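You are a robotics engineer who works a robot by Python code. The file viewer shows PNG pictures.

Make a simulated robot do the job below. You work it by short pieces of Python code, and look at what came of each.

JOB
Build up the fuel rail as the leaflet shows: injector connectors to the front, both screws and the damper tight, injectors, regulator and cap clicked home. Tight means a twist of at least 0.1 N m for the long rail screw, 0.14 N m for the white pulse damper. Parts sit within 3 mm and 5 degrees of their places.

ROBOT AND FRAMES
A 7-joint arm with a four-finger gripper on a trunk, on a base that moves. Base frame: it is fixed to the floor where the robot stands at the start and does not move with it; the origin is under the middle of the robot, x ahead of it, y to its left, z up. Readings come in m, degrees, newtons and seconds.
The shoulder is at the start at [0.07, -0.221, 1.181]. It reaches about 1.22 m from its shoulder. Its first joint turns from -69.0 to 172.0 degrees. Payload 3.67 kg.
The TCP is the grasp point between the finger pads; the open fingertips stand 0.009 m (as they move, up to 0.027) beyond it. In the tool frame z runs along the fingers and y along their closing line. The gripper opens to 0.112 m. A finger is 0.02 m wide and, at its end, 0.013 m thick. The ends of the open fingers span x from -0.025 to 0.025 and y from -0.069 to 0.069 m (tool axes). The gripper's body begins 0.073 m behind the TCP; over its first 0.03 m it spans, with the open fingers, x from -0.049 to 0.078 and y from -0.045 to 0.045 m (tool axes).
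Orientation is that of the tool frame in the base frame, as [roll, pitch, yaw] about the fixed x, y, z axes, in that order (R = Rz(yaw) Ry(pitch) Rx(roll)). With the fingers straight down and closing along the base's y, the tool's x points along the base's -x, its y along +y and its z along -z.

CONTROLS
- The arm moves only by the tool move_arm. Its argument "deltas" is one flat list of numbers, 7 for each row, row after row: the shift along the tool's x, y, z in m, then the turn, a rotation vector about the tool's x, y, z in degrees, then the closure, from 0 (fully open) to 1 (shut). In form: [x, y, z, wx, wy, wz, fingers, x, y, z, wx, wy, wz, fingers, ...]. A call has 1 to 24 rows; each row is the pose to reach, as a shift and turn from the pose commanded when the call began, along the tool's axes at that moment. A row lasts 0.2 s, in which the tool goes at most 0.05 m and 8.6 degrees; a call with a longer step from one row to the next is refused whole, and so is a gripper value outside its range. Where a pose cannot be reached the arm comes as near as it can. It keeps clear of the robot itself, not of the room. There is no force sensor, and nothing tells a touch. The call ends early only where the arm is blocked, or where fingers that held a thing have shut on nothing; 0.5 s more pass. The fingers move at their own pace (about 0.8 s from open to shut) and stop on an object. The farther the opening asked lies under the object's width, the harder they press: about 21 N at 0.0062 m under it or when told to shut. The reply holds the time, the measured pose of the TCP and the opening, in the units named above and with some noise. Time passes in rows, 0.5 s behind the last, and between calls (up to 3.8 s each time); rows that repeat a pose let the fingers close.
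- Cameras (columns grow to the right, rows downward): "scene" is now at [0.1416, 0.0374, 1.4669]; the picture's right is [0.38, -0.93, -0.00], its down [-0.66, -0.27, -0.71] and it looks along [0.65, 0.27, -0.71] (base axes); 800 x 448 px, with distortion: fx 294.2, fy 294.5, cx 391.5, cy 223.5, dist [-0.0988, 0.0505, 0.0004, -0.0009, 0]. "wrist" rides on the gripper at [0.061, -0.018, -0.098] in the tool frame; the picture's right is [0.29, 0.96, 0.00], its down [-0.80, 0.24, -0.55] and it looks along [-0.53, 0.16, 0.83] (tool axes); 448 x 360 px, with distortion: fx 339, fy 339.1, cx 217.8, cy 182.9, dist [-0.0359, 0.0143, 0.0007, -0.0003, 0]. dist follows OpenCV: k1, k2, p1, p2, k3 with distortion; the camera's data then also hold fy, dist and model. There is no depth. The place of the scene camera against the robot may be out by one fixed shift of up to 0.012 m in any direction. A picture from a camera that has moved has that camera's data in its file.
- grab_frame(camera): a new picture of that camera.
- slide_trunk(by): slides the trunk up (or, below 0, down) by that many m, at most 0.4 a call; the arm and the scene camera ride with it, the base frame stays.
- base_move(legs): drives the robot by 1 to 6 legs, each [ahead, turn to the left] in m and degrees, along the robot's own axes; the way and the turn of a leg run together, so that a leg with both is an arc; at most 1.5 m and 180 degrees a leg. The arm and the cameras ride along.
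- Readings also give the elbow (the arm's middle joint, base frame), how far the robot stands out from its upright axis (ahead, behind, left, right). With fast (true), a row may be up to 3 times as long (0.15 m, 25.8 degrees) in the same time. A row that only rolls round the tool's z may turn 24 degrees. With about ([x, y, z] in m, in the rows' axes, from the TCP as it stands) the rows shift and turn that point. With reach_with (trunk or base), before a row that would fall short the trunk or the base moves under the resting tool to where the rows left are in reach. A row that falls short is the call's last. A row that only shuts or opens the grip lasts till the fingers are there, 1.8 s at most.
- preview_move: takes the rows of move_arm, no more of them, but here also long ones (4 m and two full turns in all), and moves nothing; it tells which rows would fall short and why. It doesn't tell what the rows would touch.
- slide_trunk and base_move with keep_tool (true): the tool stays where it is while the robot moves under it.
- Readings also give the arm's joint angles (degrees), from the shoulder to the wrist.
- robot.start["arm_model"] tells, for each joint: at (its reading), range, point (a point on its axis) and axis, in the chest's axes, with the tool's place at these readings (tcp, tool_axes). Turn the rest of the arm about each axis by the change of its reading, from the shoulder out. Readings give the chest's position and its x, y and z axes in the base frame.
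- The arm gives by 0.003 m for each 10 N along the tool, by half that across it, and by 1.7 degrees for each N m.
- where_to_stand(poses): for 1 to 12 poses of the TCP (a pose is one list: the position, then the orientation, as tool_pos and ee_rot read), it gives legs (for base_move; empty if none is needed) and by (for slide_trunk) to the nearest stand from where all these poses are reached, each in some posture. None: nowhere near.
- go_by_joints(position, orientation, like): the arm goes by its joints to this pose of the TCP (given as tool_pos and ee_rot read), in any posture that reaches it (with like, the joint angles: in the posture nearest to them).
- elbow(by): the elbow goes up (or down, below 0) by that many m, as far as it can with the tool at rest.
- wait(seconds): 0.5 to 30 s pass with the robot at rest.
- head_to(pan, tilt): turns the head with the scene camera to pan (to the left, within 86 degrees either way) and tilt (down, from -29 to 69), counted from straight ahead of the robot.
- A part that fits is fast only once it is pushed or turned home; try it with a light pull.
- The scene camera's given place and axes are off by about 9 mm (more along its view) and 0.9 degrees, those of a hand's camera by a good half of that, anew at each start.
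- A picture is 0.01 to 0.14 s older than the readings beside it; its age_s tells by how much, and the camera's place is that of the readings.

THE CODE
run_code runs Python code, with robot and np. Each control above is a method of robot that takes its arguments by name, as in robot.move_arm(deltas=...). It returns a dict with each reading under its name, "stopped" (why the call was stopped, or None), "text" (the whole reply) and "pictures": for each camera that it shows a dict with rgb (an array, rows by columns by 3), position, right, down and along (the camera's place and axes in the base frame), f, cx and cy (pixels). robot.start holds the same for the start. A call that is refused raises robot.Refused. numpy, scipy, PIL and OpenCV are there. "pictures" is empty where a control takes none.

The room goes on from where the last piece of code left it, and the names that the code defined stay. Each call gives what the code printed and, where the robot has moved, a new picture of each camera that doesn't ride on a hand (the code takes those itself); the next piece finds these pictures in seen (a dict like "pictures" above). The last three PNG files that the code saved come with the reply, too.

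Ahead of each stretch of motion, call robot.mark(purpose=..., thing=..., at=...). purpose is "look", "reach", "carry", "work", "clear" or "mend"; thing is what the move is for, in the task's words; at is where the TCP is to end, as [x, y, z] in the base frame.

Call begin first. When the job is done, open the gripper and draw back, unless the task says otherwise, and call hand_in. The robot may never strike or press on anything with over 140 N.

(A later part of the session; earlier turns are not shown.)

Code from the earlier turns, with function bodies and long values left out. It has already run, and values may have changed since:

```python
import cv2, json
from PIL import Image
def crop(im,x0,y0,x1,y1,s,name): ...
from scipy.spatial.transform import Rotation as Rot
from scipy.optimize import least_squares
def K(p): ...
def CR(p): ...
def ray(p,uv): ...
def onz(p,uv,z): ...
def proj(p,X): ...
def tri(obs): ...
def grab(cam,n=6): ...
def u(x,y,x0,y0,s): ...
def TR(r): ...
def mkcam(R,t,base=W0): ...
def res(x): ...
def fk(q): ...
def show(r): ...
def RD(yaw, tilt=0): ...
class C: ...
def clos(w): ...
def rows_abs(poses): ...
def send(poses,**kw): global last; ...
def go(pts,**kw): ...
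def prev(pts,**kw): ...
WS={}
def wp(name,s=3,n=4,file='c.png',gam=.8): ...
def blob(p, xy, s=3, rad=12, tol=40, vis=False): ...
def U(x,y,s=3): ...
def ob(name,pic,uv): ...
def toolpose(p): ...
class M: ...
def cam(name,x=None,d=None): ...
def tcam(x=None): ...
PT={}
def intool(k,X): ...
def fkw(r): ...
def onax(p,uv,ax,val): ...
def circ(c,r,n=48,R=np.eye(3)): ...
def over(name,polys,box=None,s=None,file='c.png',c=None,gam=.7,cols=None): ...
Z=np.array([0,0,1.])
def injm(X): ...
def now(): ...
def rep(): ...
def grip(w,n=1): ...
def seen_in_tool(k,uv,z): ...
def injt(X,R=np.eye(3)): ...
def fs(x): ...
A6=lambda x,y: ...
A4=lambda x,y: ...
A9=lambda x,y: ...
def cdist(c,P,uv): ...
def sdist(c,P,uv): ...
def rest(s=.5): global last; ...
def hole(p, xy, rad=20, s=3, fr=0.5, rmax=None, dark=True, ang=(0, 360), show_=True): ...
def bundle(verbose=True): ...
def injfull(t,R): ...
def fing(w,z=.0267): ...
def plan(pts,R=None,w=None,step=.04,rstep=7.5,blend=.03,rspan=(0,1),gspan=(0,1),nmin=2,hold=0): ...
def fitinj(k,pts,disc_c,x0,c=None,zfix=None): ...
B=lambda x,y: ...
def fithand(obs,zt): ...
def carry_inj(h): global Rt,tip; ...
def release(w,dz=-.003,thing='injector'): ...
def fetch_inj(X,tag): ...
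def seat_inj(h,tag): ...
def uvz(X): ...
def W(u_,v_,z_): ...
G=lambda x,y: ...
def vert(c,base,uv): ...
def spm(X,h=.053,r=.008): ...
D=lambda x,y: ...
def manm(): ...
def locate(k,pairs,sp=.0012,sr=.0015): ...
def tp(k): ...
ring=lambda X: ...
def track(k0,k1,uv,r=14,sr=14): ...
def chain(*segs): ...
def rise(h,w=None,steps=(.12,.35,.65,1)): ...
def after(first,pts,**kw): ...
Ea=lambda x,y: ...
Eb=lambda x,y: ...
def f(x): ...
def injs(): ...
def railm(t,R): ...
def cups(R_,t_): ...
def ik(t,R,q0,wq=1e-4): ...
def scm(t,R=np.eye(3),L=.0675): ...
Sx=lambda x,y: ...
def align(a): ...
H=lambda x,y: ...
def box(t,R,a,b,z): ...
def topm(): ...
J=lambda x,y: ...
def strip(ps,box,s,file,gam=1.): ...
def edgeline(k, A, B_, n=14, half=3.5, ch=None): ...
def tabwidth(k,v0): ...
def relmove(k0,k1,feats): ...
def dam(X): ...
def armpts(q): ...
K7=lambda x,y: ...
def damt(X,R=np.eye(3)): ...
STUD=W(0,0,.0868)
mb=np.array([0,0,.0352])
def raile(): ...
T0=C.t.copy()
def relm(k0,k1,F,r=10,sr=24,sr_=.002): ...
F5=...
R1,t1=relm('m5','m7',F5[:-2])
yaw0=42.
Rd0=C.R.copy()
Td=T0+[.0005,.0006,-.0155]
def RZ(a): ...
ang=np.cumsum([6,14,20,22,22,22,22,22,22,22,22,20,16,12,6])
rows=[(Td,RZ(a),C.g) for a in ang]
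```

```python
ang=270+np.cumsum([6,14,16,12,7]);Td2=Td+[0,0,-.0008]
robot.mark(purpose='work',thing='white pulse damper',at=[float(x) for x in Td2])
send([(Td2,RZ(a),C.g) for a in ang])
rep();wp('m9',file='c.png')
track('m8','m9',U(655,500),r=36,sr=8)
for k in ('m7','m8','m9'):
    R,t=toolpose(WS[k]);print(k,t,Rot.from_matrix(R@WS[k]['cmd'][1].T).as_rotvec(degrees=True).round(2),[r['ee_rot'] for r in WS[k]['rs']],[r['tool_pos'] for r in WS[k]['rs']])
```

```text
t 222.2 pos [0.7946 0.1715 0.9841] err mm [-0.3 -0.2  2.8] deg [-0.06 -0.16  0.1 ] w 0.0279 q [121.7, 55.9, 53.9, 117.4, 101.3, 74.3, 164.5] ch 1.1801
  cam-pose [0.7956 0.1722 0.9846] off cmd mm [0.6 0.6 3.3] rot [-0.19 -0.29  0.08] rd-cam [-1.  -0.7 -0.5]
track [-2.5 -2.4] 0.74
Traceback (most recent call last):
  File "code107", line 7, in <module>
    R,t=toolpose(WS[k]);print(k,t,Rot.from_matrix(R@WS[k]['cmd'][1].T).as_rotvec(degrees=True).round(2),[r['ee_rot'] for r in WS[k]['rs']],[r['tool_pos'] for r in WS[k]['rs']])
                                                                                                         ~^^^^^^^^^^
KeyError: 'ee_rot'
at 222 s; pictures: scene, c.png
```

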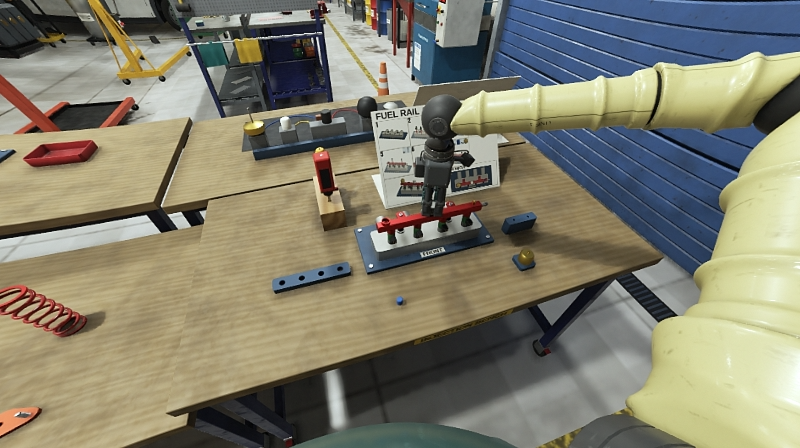

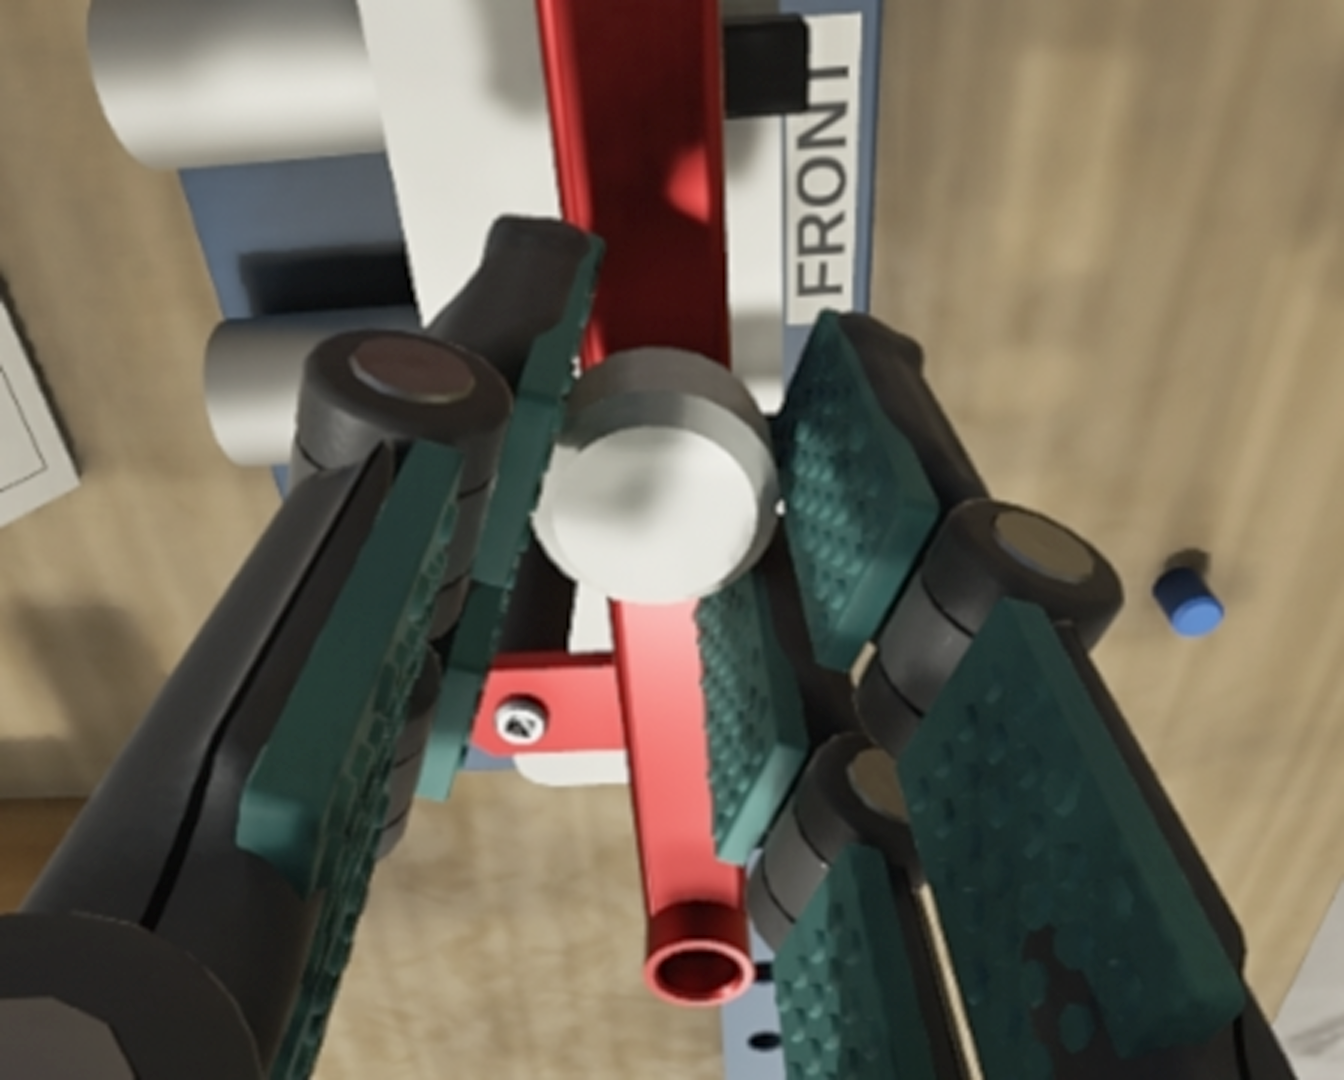

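```python
Tu=Td2+[0,0,.002]
robot.mark(purpose='work',thing='white pulse damper',at=[float(x) for x in Tu])
go_=clos(.044);gd=C.g
send([(Tu,C.R,go_)])
st=np.array([4,14,22,23,23,23,23,23,23,23,23,23,23,23,18,10,4.]);st*=325/st.sum();print(st.max())
send([(Tu,RZ(325-a),go_) for a in np.cumsum(st)])
rep();wp('m10',file='c.png')
```

```text
t 222.9 pos [0.7938 0.171  0.984 ] err mm [-1.1 -0.7  0.7] deg [-0.06 -0.16  0.1 ] w 0.044 q [121.7, 56.0, 53.9, 117.5, 101.3, 74.3, 164.5] ch 1.1801
23.0
t 226.8 pos [0.7938 0.171  0.9827] err mm [-1.1 -0.7 -0.6] deg [0.03 0.05 0.1 ] w 0.044 q [111.2, 59.1, 66.9, 117.4, 97.5, 80.9, -159.5] ch 1.1809
  cam-pose [0.7946 0.1706 0.9835] off cmd mm [-0.3 -1.1  0.2] rot [-0.12  0.1   0.1 ] rd-cam [-0.8  0.4 -0.8]
at 227 s; pictures: scene, c.png
```

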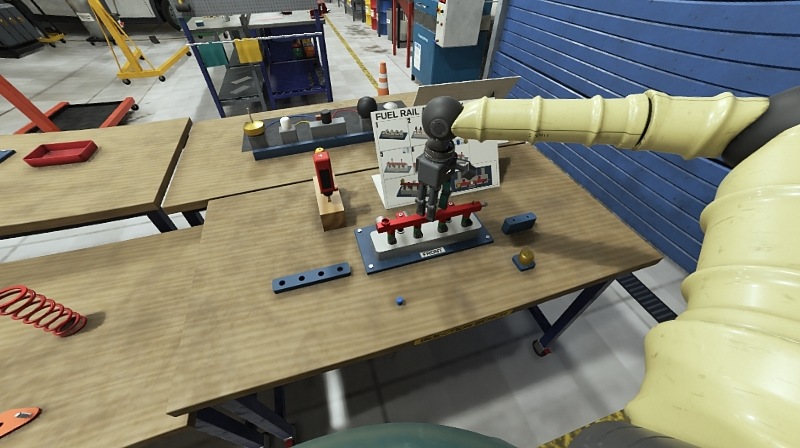

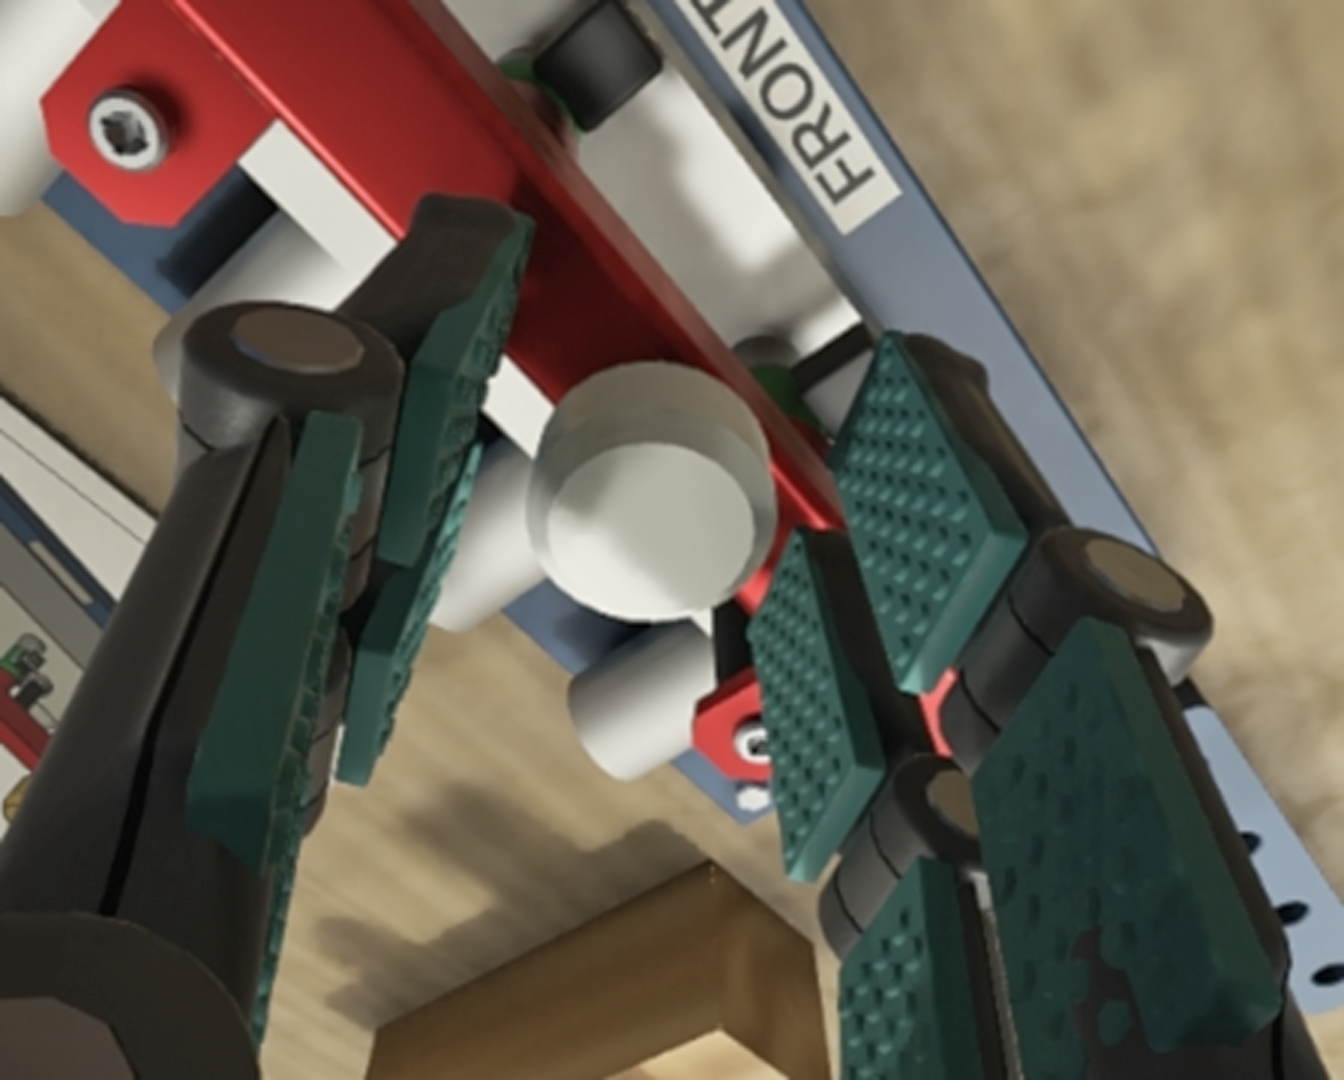

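```python
Tu2=Tu+[.0004,.0006,0]
robot.mark(purpose='work',thing='white pulse damper',at=[float(x) for x in Tu2+[0,0,-.002]])
send([(Tu2,C.R,gd)])
ang=np.cumsum([6,14,20,22,22,20,16,10,5]);Td3=Tu2+[0,0,-.0015]
send([(Td3,RZ(a),C.g) for a in ang]);print(ang[-1])
rep();wp('m11',file='c.png')
```

```text
t 227.4 pos [0.7945 0.1713 0.9824] err mm [-0.8 -1.  -0.9] deg [0.03 0.05 0.1 ] w 0.0277 q [111.2, 59.1, 66.9, 117.3, 97.5, 81.0, -159.5] ch 1.1809
t 229.5 pos [0.7943 0.1711 0.9819] err mm [-1.  -1.2  0.1] deg [-0.22 -0.04  0.2 ] w 0.0277 q [114.9, 58.1, 62.4, 117.4, 98.6, 78.9, -24.7] ch 1.1792
135
  cam-pose [0.7957 0.1716 0.9835] off cmd mm [ 0.4 -0.7  1.7] rot [-0.2   0.11  0.15] rd-cam [-1.4 -0.5 -1.6]
at 230 s; pictures: scene, c.png
```

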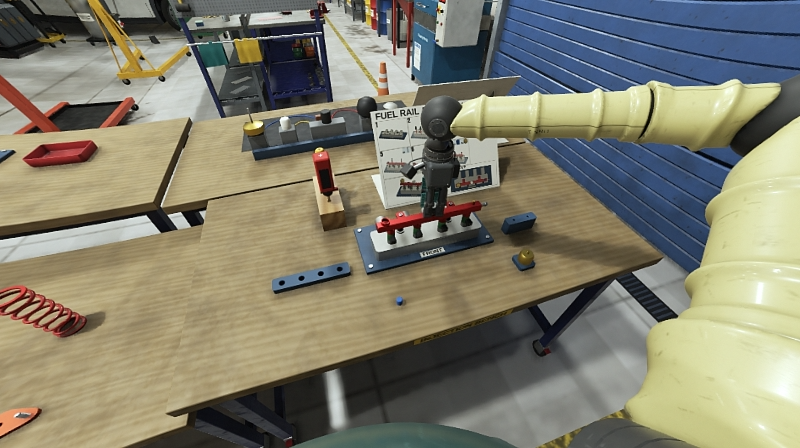

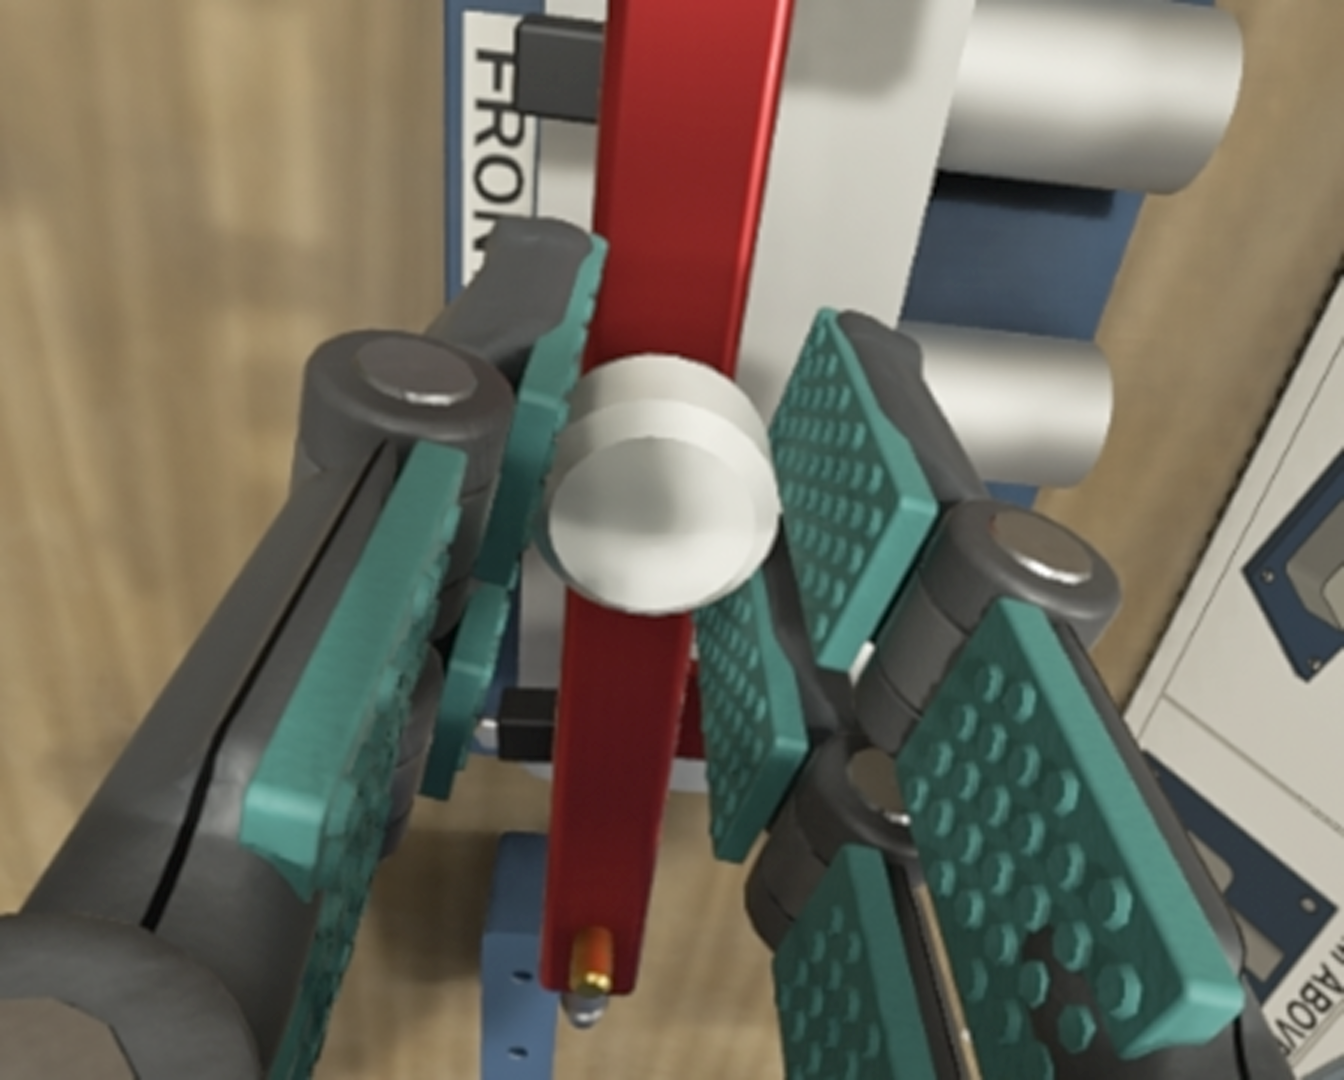

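```python
R1,t1=relm('m5','m10',F5[:3]+[F5[6],(U(600,60),.9),(U(305,105),.930)]);print(uvz(t1))
def enh(k,box,s):
    a=WS[k]['rgb'][box[1]:box[3],box[0]:box[2]].astype(np.float32);a=cv2.resize(a,None,fx=s,fy=s,interpolation=cv2.INTER_CUBIC)
    b=cv2.GaussianBlur(a,(0,0),3*s);return np.clip(128+(a-b)*3+(b-128)*.5,0,255).astype(np.uint8)
box=(168,108,268,212)
Image.fromarray(np.vstack([np.hstack([enh(k,box,5) for k in r]) for r in (('m5','m7','m8'),('m9','m10','m11'))])).save('c.png')
print([k for k in WS])
```

```text
moved mm [  0.4   0.5 -16. ] cmd [  0.5   0.6 -14.3] rot [-0.03 -0.14  0.33] res [-0.   0.1  0.1 -0.   0.1 -0.1 -0.1  0.  -5.1  2.3  0.9 -1.2]
[0.0003 0.0002 0.1123]
['w1', 'w2', 'w3', 'w0', 'w4', 'w4b', 'w5', 'w6', 'w7', 'w8', 'w9', 'w10', 'w11', 'w12', 'w13', 'w14', 'w15', 'w16', 'w17', 'w18', 'w19', 'w20', 'w21', 'w22', 'w23', 'i2a', 'i2b', 'i2c', 'i2d', 'i2e', 'i2f', 'i2g', 'i1a', 'i1b', 'i1c', 'i1d', 'i1e', 'i1f', 'i1g', 'sa1', 'sa2', 'sa3', 'sa4', 'sa5', 'sa6', 'sa7', 'sb1', 'sb2', 'sb4', 'sb5', 'sb7', 'r1', 'r2', 'r3', 'r4', 'r5', 'r6', 'r7', 'r8', 'r9', 's1', 's2', 's3', 's4', 's5', 's6', 's7', 's8', 't1', 't2', 't4', 't5', 't6', 't7', 't8', 'd1', 'd2', 'd3', 'd4', 'd5', 'e1', 'e2', 'e3', 'e4', 'e5', 'e6', 'f1', 'f2', 'f3', 'f4', 'g1', 'g2', 'g3', 'm1', 'm2', 'm3', 'm4', 'm5', 'm6', 'm7', 'm8', 'm9', 'm10', 'm11']
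at 230 s; pictures: c.png
```

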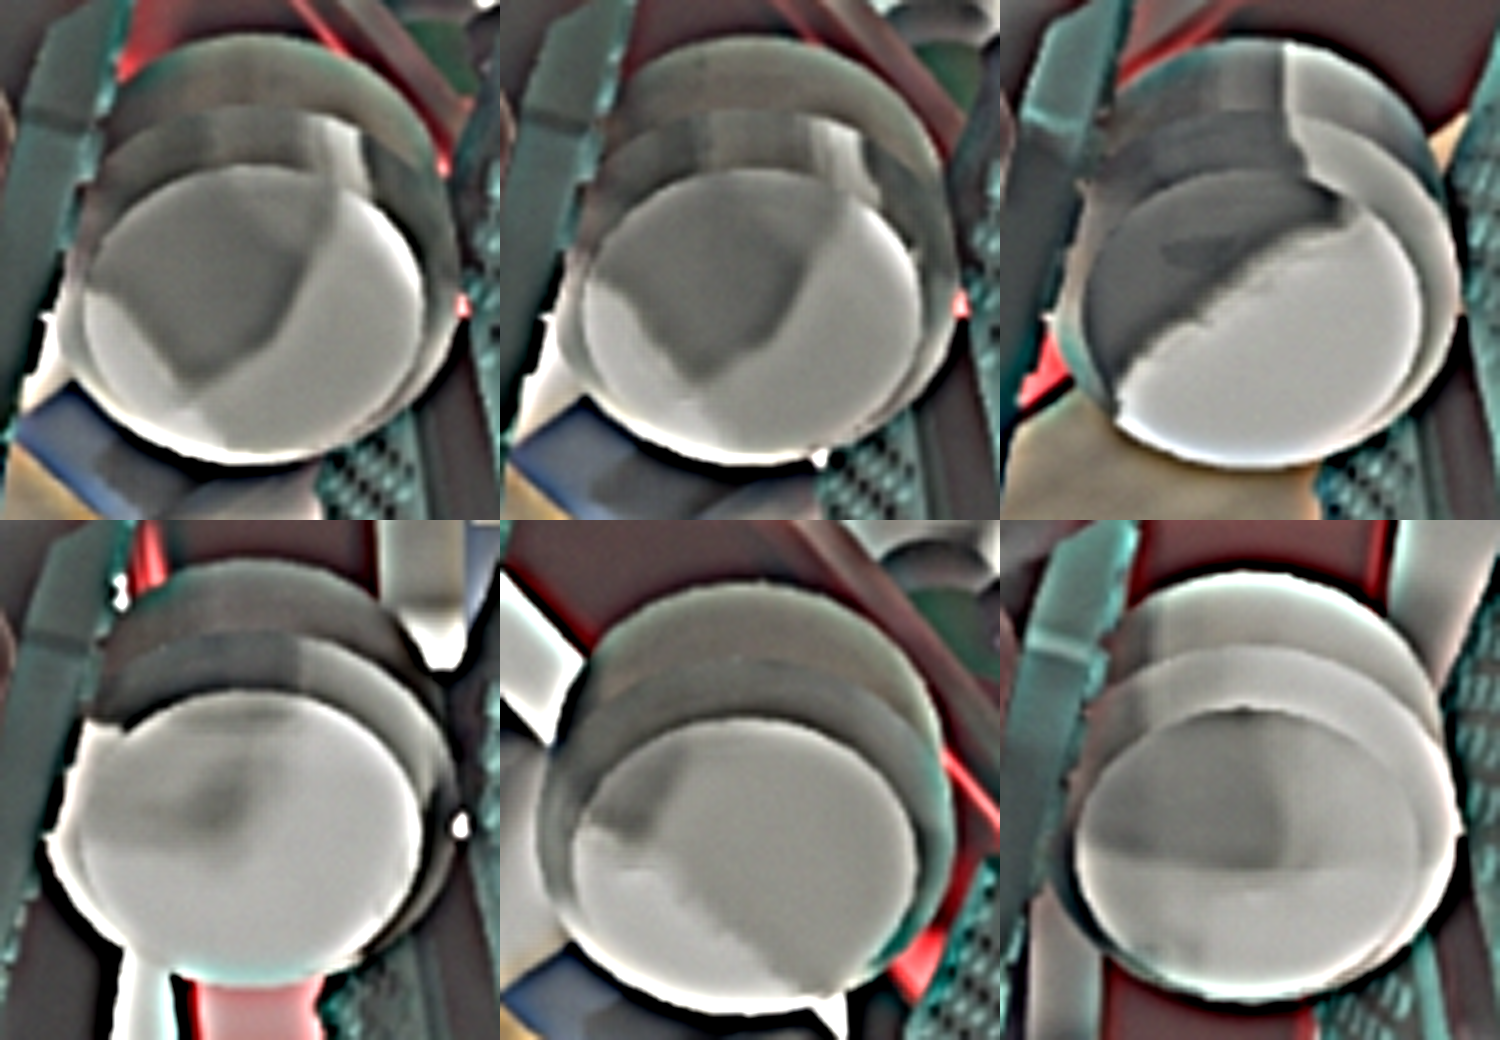

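```python
from scipy.ndimage import map_coordinates
def edgefit(k,model,x0,c,free=None,half=2.,it=4):
    im=WS[k]['rgb'].astype(float);x=np.array(x0,float);ss=np.linspace(-half,half,int(half*10)+1)
    for _ in range(it):
        Ps=model(x);Q=[];N=[];Wt=[]
        for P in Ps:
            q=proj(c,P);tn=np.gradient(q,axis=0);n=np.c_[tn[:,1],-tn[:,0]];n/=np.linalg.norm(n,axis=1)[:,None]
            def samp(o): 
                p=q[:,None,:]+n[:,None,:]*(ss+o)[None,:,None];return np.stack([map_coordinates(im[...,j],[p[...,1],p[...,0]],order=3,mode='nearest') for j in range(3)],-1)
            g=np.abs((samp(.5)-samp(-.5))@np.array([.3,.59,.11]));i=g.argmax(1);ok=(i>0)&(i<len(ss)-1)
            Q.append(q+n*ss[i][:,None]);N.append(n);Wt.append(ok*np.clip(g.max(1)/15,0,1)*(g.max(1)>4))
        Q=np.vstack(Q);N=np.vstack(N);Wt=np.hstack(Wt)
        s=least_squares(lambda x:((proj(c,np.vstack(model(x)))-Q)*N).sum(1)*Wt,x,x_scale=.001,loss='cauchy',f_scale=.3);x=s.x
    return x,np.median(np.abs(s.fun[Wt>.5]))
tc=tcam()
def dm(x): 
    return [circ(x,.0122,96),circ(x+Z*.016,.015,96)[np.r_[78:96,0:10]]]
for k,o in (('m5',(0,0)),('m6',(0,0)),('m7',(0,.5)),('m8',(0,1)),('m9',(-.5,1)),('m10',(-1.5,6.3)),('m11',(-1,4.2))):
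    X0=onz(tc,u(252,308,168,108,5)+o,.0105)
    x,e=edgefit(k,lambda x:dm(x)[:1],X0,tc);R,t=tp(k)
    print(k,(x*1e3).round(2),round(e,2),proj(tc,x)[0].round(2),(uvz(t+R@x)*1e3).round(1))
```

```text
m5 [ 0.2   0.11 10.17] 0.14 [218.32 171.1 ] [ -0.5  -0.3 118.1]
m6 [0.41 0.07 9.96] 0.18 [218.37 170.93] [  0.3   0.4 107.1]
m7 [-0.16  0.11 10.42] 0.16 [218.01 171.55] [  1.    1.  106.1]
m8 [-0.06  0.    9.92] 0.13 [217.8 172. ] [  1.5   1.2 105.2]
m9 [ 0.   -0.07  9.67] 0.02 [217.66 172.17] [  1.5   1.4 105.1]
m10 [-1.25 -0.13  7.85] 0.02 [216.43 177.71] [  1.4   0.8 104.5]
m11 [-0.78 -0.09  8.51] 0.18 [216.93 175.66] [  1.2   0.1 105.2]
at 230 s; pictures: none, as the robot has not moved
```

```python
ang=135+np.cumsum([6,14,20,20,18,12,5]);Td4=Td3+[0,0,-.0025]
robot.mark(purpose='work',thing='white pulse damper',at=[float(x) for x in Td4])
send([(Td4,RZ(a),C.g) for a in ang]);print(ang[-1])
rep();wp('m12',file='c.png')
def dfit(k,uv0):
    best=None
    for dy in (-1,1,3,5):
        x,e=edgefit(k,lambda x:dm(x)[:1],onz(tc,np.array(uv0)+[0,dy],.0085-dy*.0007),tc)
        R,t=tp(k);print(k,(x*1e3).round(2),round(e,2),proj(tc,x)[0].round(2),(uvz(t+R@x)*1e3).round(1))
dfit('m12',(217,175.7))
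```

```text
t 231.2 pos [0.7935 0.1705 0.9819] err mm [-1.8 -1.8  2.6] deg [-0.14 -0.14  0.4 ] w 0.0277 q [118.0, 57.2, 58.3, 117.4, 99.7, 76.7, 69.7] ch 1.1808
230
  cam-pose [0.7965 0.1725 0.9825] off cmd mm [1.1 0.2 3.2] rot [-0.05 -0.15  0.43] rd-cam [-3.  -2.  -0.6]
m12 [-0.71 -0.08  8.51] 0.0 [217.02 175.52] [  1.6   1.9 104.2]
m12 [-0.71 -0.08  8.51] 0.01 [217.02 175.53] [  1.6   1.9 104.2]
m12 [-0.7  -0.08  8.49] 0.03 [217.03 175.52] [  1.7   1.9 104.2]
m12 [-1.14  0.05  9.03] 0.12 [217.02 175.79] [  1.2   1.9 103.6]
at 231 s; pictures: scene, c.png
```

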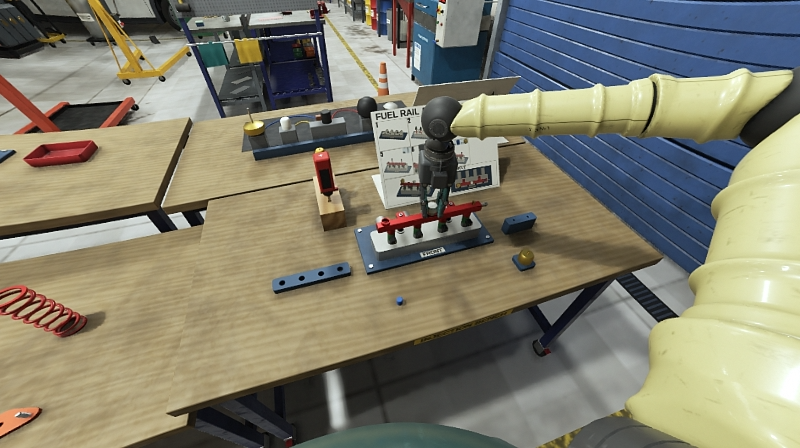

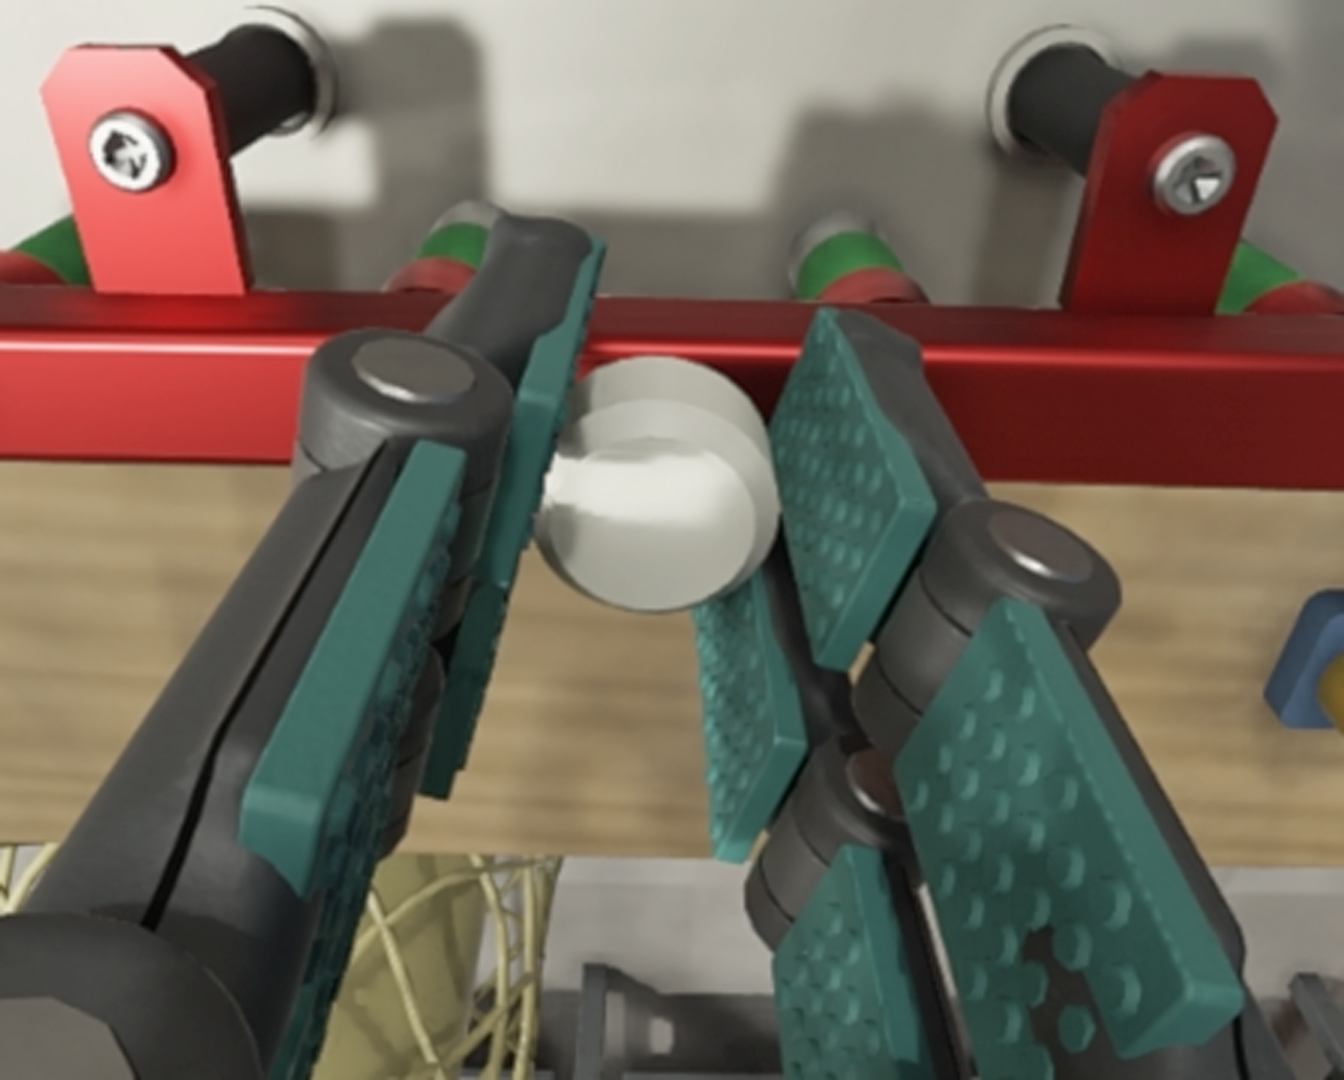

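```python
ang=230+np.cumsum([5,8,8,6,3])
robot.mark(purpose='work',thing='white pulse damper',at=[float(x) for x in Td4])
send([(Td4,RZ(a),C.g) for a in ang]);print(ang[-1])
rep();wp('m13',file='c.png')
dfit('m13',(217,175.7))
```

```text
t 232.5 pos [0.7936 0.1706 0.9817] err mm [-1.7 -1.7  2.4] deg [-0.32 -0.04  0.2 ] w 0.0277 q [118.8, 56.7, 57.0, 117.3, 100.0, 76.0, 99.9] ch 1.1822
260
  cam-pose [0.796  0.1727 0.9833] off cmd mm [0.6 0.5 3.9] rot [-0.15 -0.1   0.1 ] rd-cam [-2.4 -2.1 -1.6]
m13 [-0.6  -0.07  8.21] 0.07 [217.13 175.75] [  1.5   2.4 105.2]
m13 [ 0.64 -0.71  5.45] 0.2 [216.35 176.72] [  2.8   1.9 108. ]
m13 [ 0.68 -0.72  5.38] 0.23 [216.34 176.75] [  2.8   1.9 108.1]
m13 [ 0.64 -0.71  5.44] 0.27 [216.34 176.73] [  2.8   1.9 108. ]
at 233 s; pictures: scene, c.png
```

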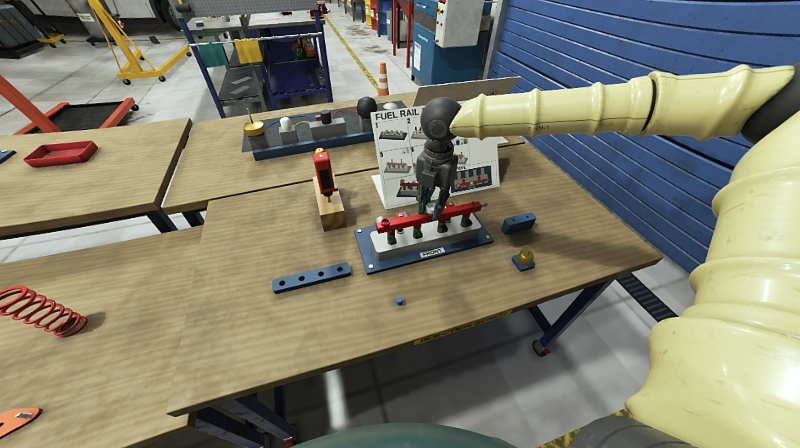

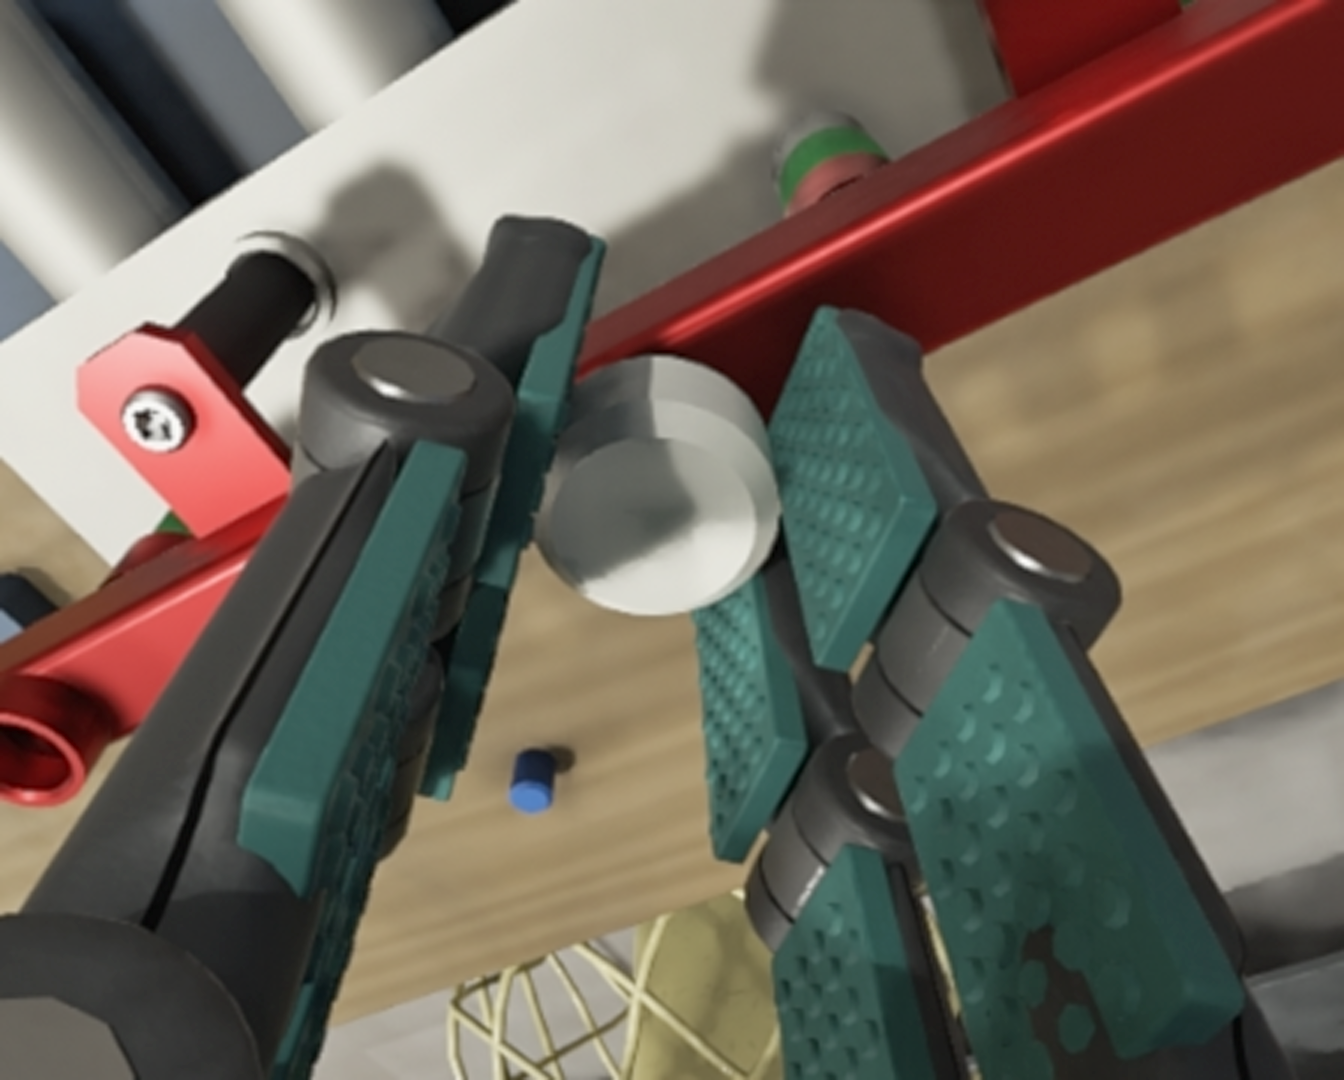

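```python
F8=[(U(202,485),.9353),(U(130,450),.931),(U(180,402),.931),(U(42,485),.8698),(U(295,300),.873),(U(775,105),.876),(U(825,90),.876),(U(638,790),.833),(U(228,278),.8698),(U(430,72),.8698),(U(960,20),.92)]
R1,t1=relm('m8','m13',F8,r=8,sr_=.004)
for k,x in (('m8',[-.00006,0,.00992]),('m13',[-.0006,-.00007,.0082])):
    R,t=tp(k);print(k,(uvz(t+R@x)*1e3).round(1))
for k in ('m3','m4','g3','g2','m1'):
    print(k,proj(cam(k),STUD))
print([ (k,proj(cam(k),STUD)[0].round(),round(np.linalg.norm(cam(k)['position']-STUD),3)) for k in list(WS)[50:]])
```

```text
moved mm [ 0.3 -0.7 -3.3] cmd [ 0.4  0.6 -2.8] rot [ 0.03 -0.01 10.31] res [-0.3 -0.  -0.1  0.7  0.3  0.  -1.9  9.5  0.2 -0.2 -1.4 -0.   0.2 -0.2  0.1  0.1  2.7 -1.8  1.1 -0.6 -1.4  0.2]
m8 [  1.5   1.2 105.2]
m13 [  1.3   1.  103.6]
m3 [[1043.7765  789.9865]]
m4 [[218.0532 134.0819]]
g3 [[-374560.2315 -539002.2341]]
g2 [[-361608.898  -519792.3646]]
m1 [[2276.3498 1852.9771]]
[('sb7', array([538., 229.]), np.float64(0.111)), ('r1', array([ 57., 555.]), np.float64(0.513)), ('r2', array([ 19., 689.]), np.float64(0.515)), ('r3', array([ 17., 689.]), np.float64(0.516)), ('r4', array([ 38., 620.]), np.float64(0.516)), ('r5', array([215., 155.]), np.float64(0.124)), ('r6', array([217., 174.]), np.float64(0.128)), ('r7', array([217., 210.]), np.float64(0.111)), ('r8', array([213., 208.]), np.float64(0.111)), ('r9', array([205., 211.]), np.float64(0.111)), ('s1', array([957., 327.]), np.float64(0.294)), ('s2', array([1592.,  534.]), np.float64(0.289)), ('s3', array([1594.,  528.]), np.float64(0.29)), ('s4', array([888., 274.]), np.float64(0.302)), ('s5', array([ 72., -20.]), np.float64(0.176)), ('s6', array([ 55., -24.]), np.float64(0.16)), ('s7', array([-22., -11.]), np.float64(0.117)), ('s8', array([-16.,  -9.]), np.float64(0.118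)), ('t1', array([1613.,  459.]), np.float64(0.34)), ('t2', array([2274.,  668.]), np.float64(0.337)), ('t4', array([1047.,  298.]), np.float64(0.347)), ('t5', array([402.,  35.]), np.float64(0.182)), ('t6', array([412.,  39.]), np.float64(0.169)), ('t7', array([486.,  79.]), np.float64(0.13)), ('t8', array([486.,  81.]), np.float64(0.13)), ('d1', array([-256., -306.]), np.float64(0.322)), ('d2', array([-42531., -65357.]), np.float64(0.316)), ('d3', array([-3205377., -4488408.]), np.float64(0.297)), ('d4', array([-1943773., -2746240.]), np.float64(0.296)), ('d5', array([-1977., -3570.]), np.float64(0.346)), ('e1', array([139., -15.]), np.float64(0.283)), ('e2', array([136., -15.]), np.float64(0.269)), ('e3', array([134., -14.]), np.float64(0.267)), ('e4', array([132., -12.]), np.float64(0.266)), ('e5', array([135., -13.]), np.float64(0.267)), ('e6', array([136., -15.]), np.float64(0.266)), ('f1', array([324.,  52.]), np.float64(0.288)), ('f2', array([328.,  56.]), np.float64(0.275)), ('f3', array([328.,  58.]), np.float64(0.273)), ('f4', array([328.,  58.]), np.float64(0.273)), ('g1', array([-1668., -2941.]), np.float64(0.35)), ('g2', array([-361609., -519792.]), np.float64(0.301)), ('g3', array([-374560., -539002.]), np.float64(0.301)), ('m1', array([2276., 1853.]), np.float64(0.37)), ('m2', array([1050.,  794.]), np.float64(0.369)), ('m3', array([1044.,  790.]), np.float64(0.369)), ('m4', array([218., 134.]), np.float64(0.149)), ('m5', array([218., 134.]), np.float64(0.149)), ('m6', array([219., 143.]), np.float64(0.139)), ('m7', array([219., 143.]), np.float64(0.138)), ('m8', array([223., 149.]), np.float64(0.138)), ('m9', array([222., 145.]), np.float64(0.137)), ('m10', array([218., 150.]), np.float64(0.135)), ('m11', array([214., 151.]), np.float64(0.137)), ('m12',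 array([222., 156.]), np.float64(0.137)), ('m13', array([221., 154.]), np.float64(0.135))]
at 233 s; pictures: none, as the robot has not moved
```

```python
over('r7',[circ(W(0,0,.0868),.004),circ(W(0,0,.076),.005)],box=(160,140,280,250),s=8,file='c.png')
over('sb7',[],file='d.png') if False else None
strip(['m1','m2','m3'],(140,60,300,240),3,'d.png')
over('t5',[circ(W(0,0,.0868),.004),circ(W(0,0,.076),.005)],box=(348,0,448,80),s=8,file='e.png')
```

```text
view (160, 140, 280, 250) 8
view (348, 0, 448, 80) 8
at 233 s; pictures: c.png, d.png, e.png
```

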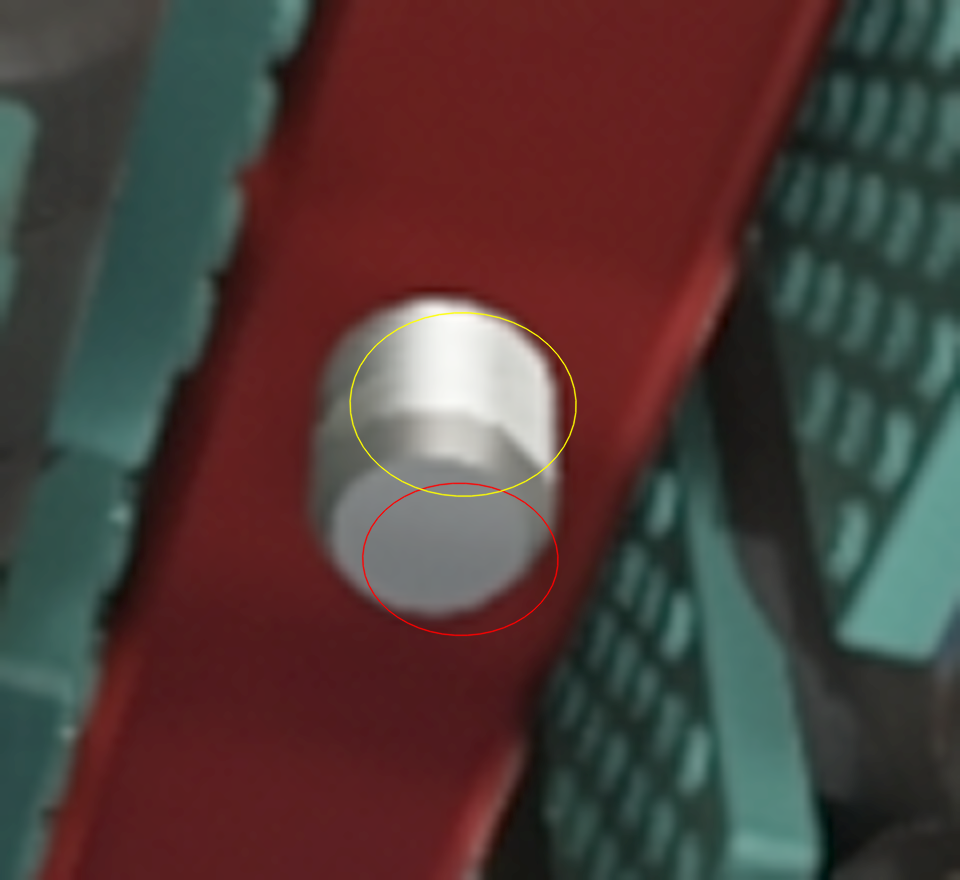

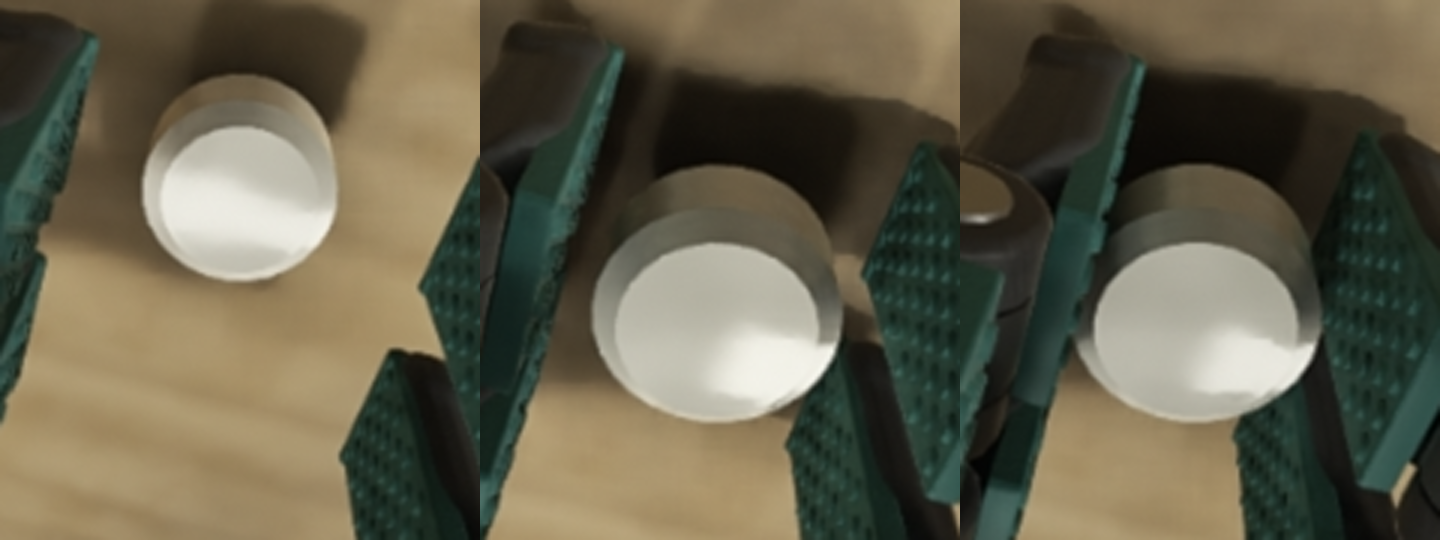

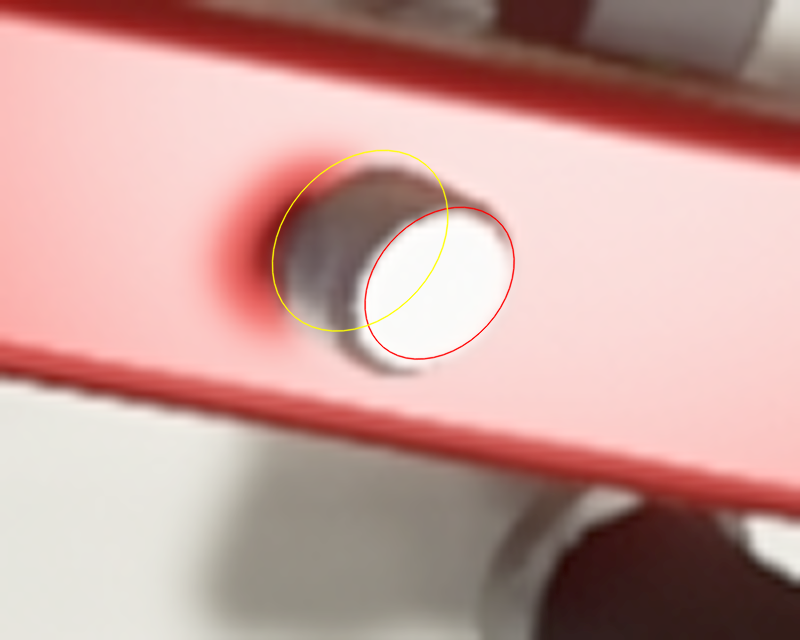

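```python
ang=260+np.cumsum([7,17,20,15,6])
robot.mark(purpose='work',thing='white pulse damper',at=[float(x) for x in Td4])
send([(Td4,RZ(a),C.g) for a in ang]);print(ang[-1])
rep();wp('m14',file='c.png')
dfit('m14',(217,175.7))
F9=[(U(520,722),.9353),(U(700,970),.955),(U(808,112),.90),(U(808,25),.90),(U(820,280),.829),(U(1195,615),.833),(U(765,1040),.833),(U(80,482),.822),(U(185,168),.84),(U(245,255),.83)]
R1,t1=relm('m9','m14',F9,r=9,sr_=.004)
```

```text
t 233.9 pos [0.7937 0.1705 0.9814] err mm [-1.6 -1.8  2.1] deg [-0.14 -0.04 -0.  ] w 0.0277 q [121.4, 56.0, 53.9, 117.3, 101.3, 74.1, 164.5] ch 1.1802
325
  cam-pose [0.7954 0.1714 0.982 ] off cmd mm [ 0.  -0.9  2.7] rot [ 0.03 -0.05  0.07] rd-cam [-1.7 -0.9 -0.6]
m14 [-0.55 -0.12  8.04] 0.06 [217.04 175.85] [  1.3   1.2 104.1]
m14 [-0.53 -0.12  8.  ] 0.06 [217.04 175.87] [  1.3   1.2 104.2]
m14 [ 0.49 -0.57  5.79] 0.23 [216.61 176.64] [  1.4   0.  106.4]
m14 [-4.03  0.76 11.65] 0.48 [216.63 178.69] [  1.8   4.8 100.5]
moved mm [-0.2 -0.3 -3. ] cmd [ 0.4  0.6 -2. ] rot [ 0.02  0.25 -0.07] res [ 0.  -0.1  0.1 -0.1 -0.2  0.2  0.1  0.1  0.   0.1  0.2 -0.   0.1  0.1 -0.2 -0.  -0.2 -0.2  0.2 -0.1]
at 234 s; pictures: scene, c.png
```

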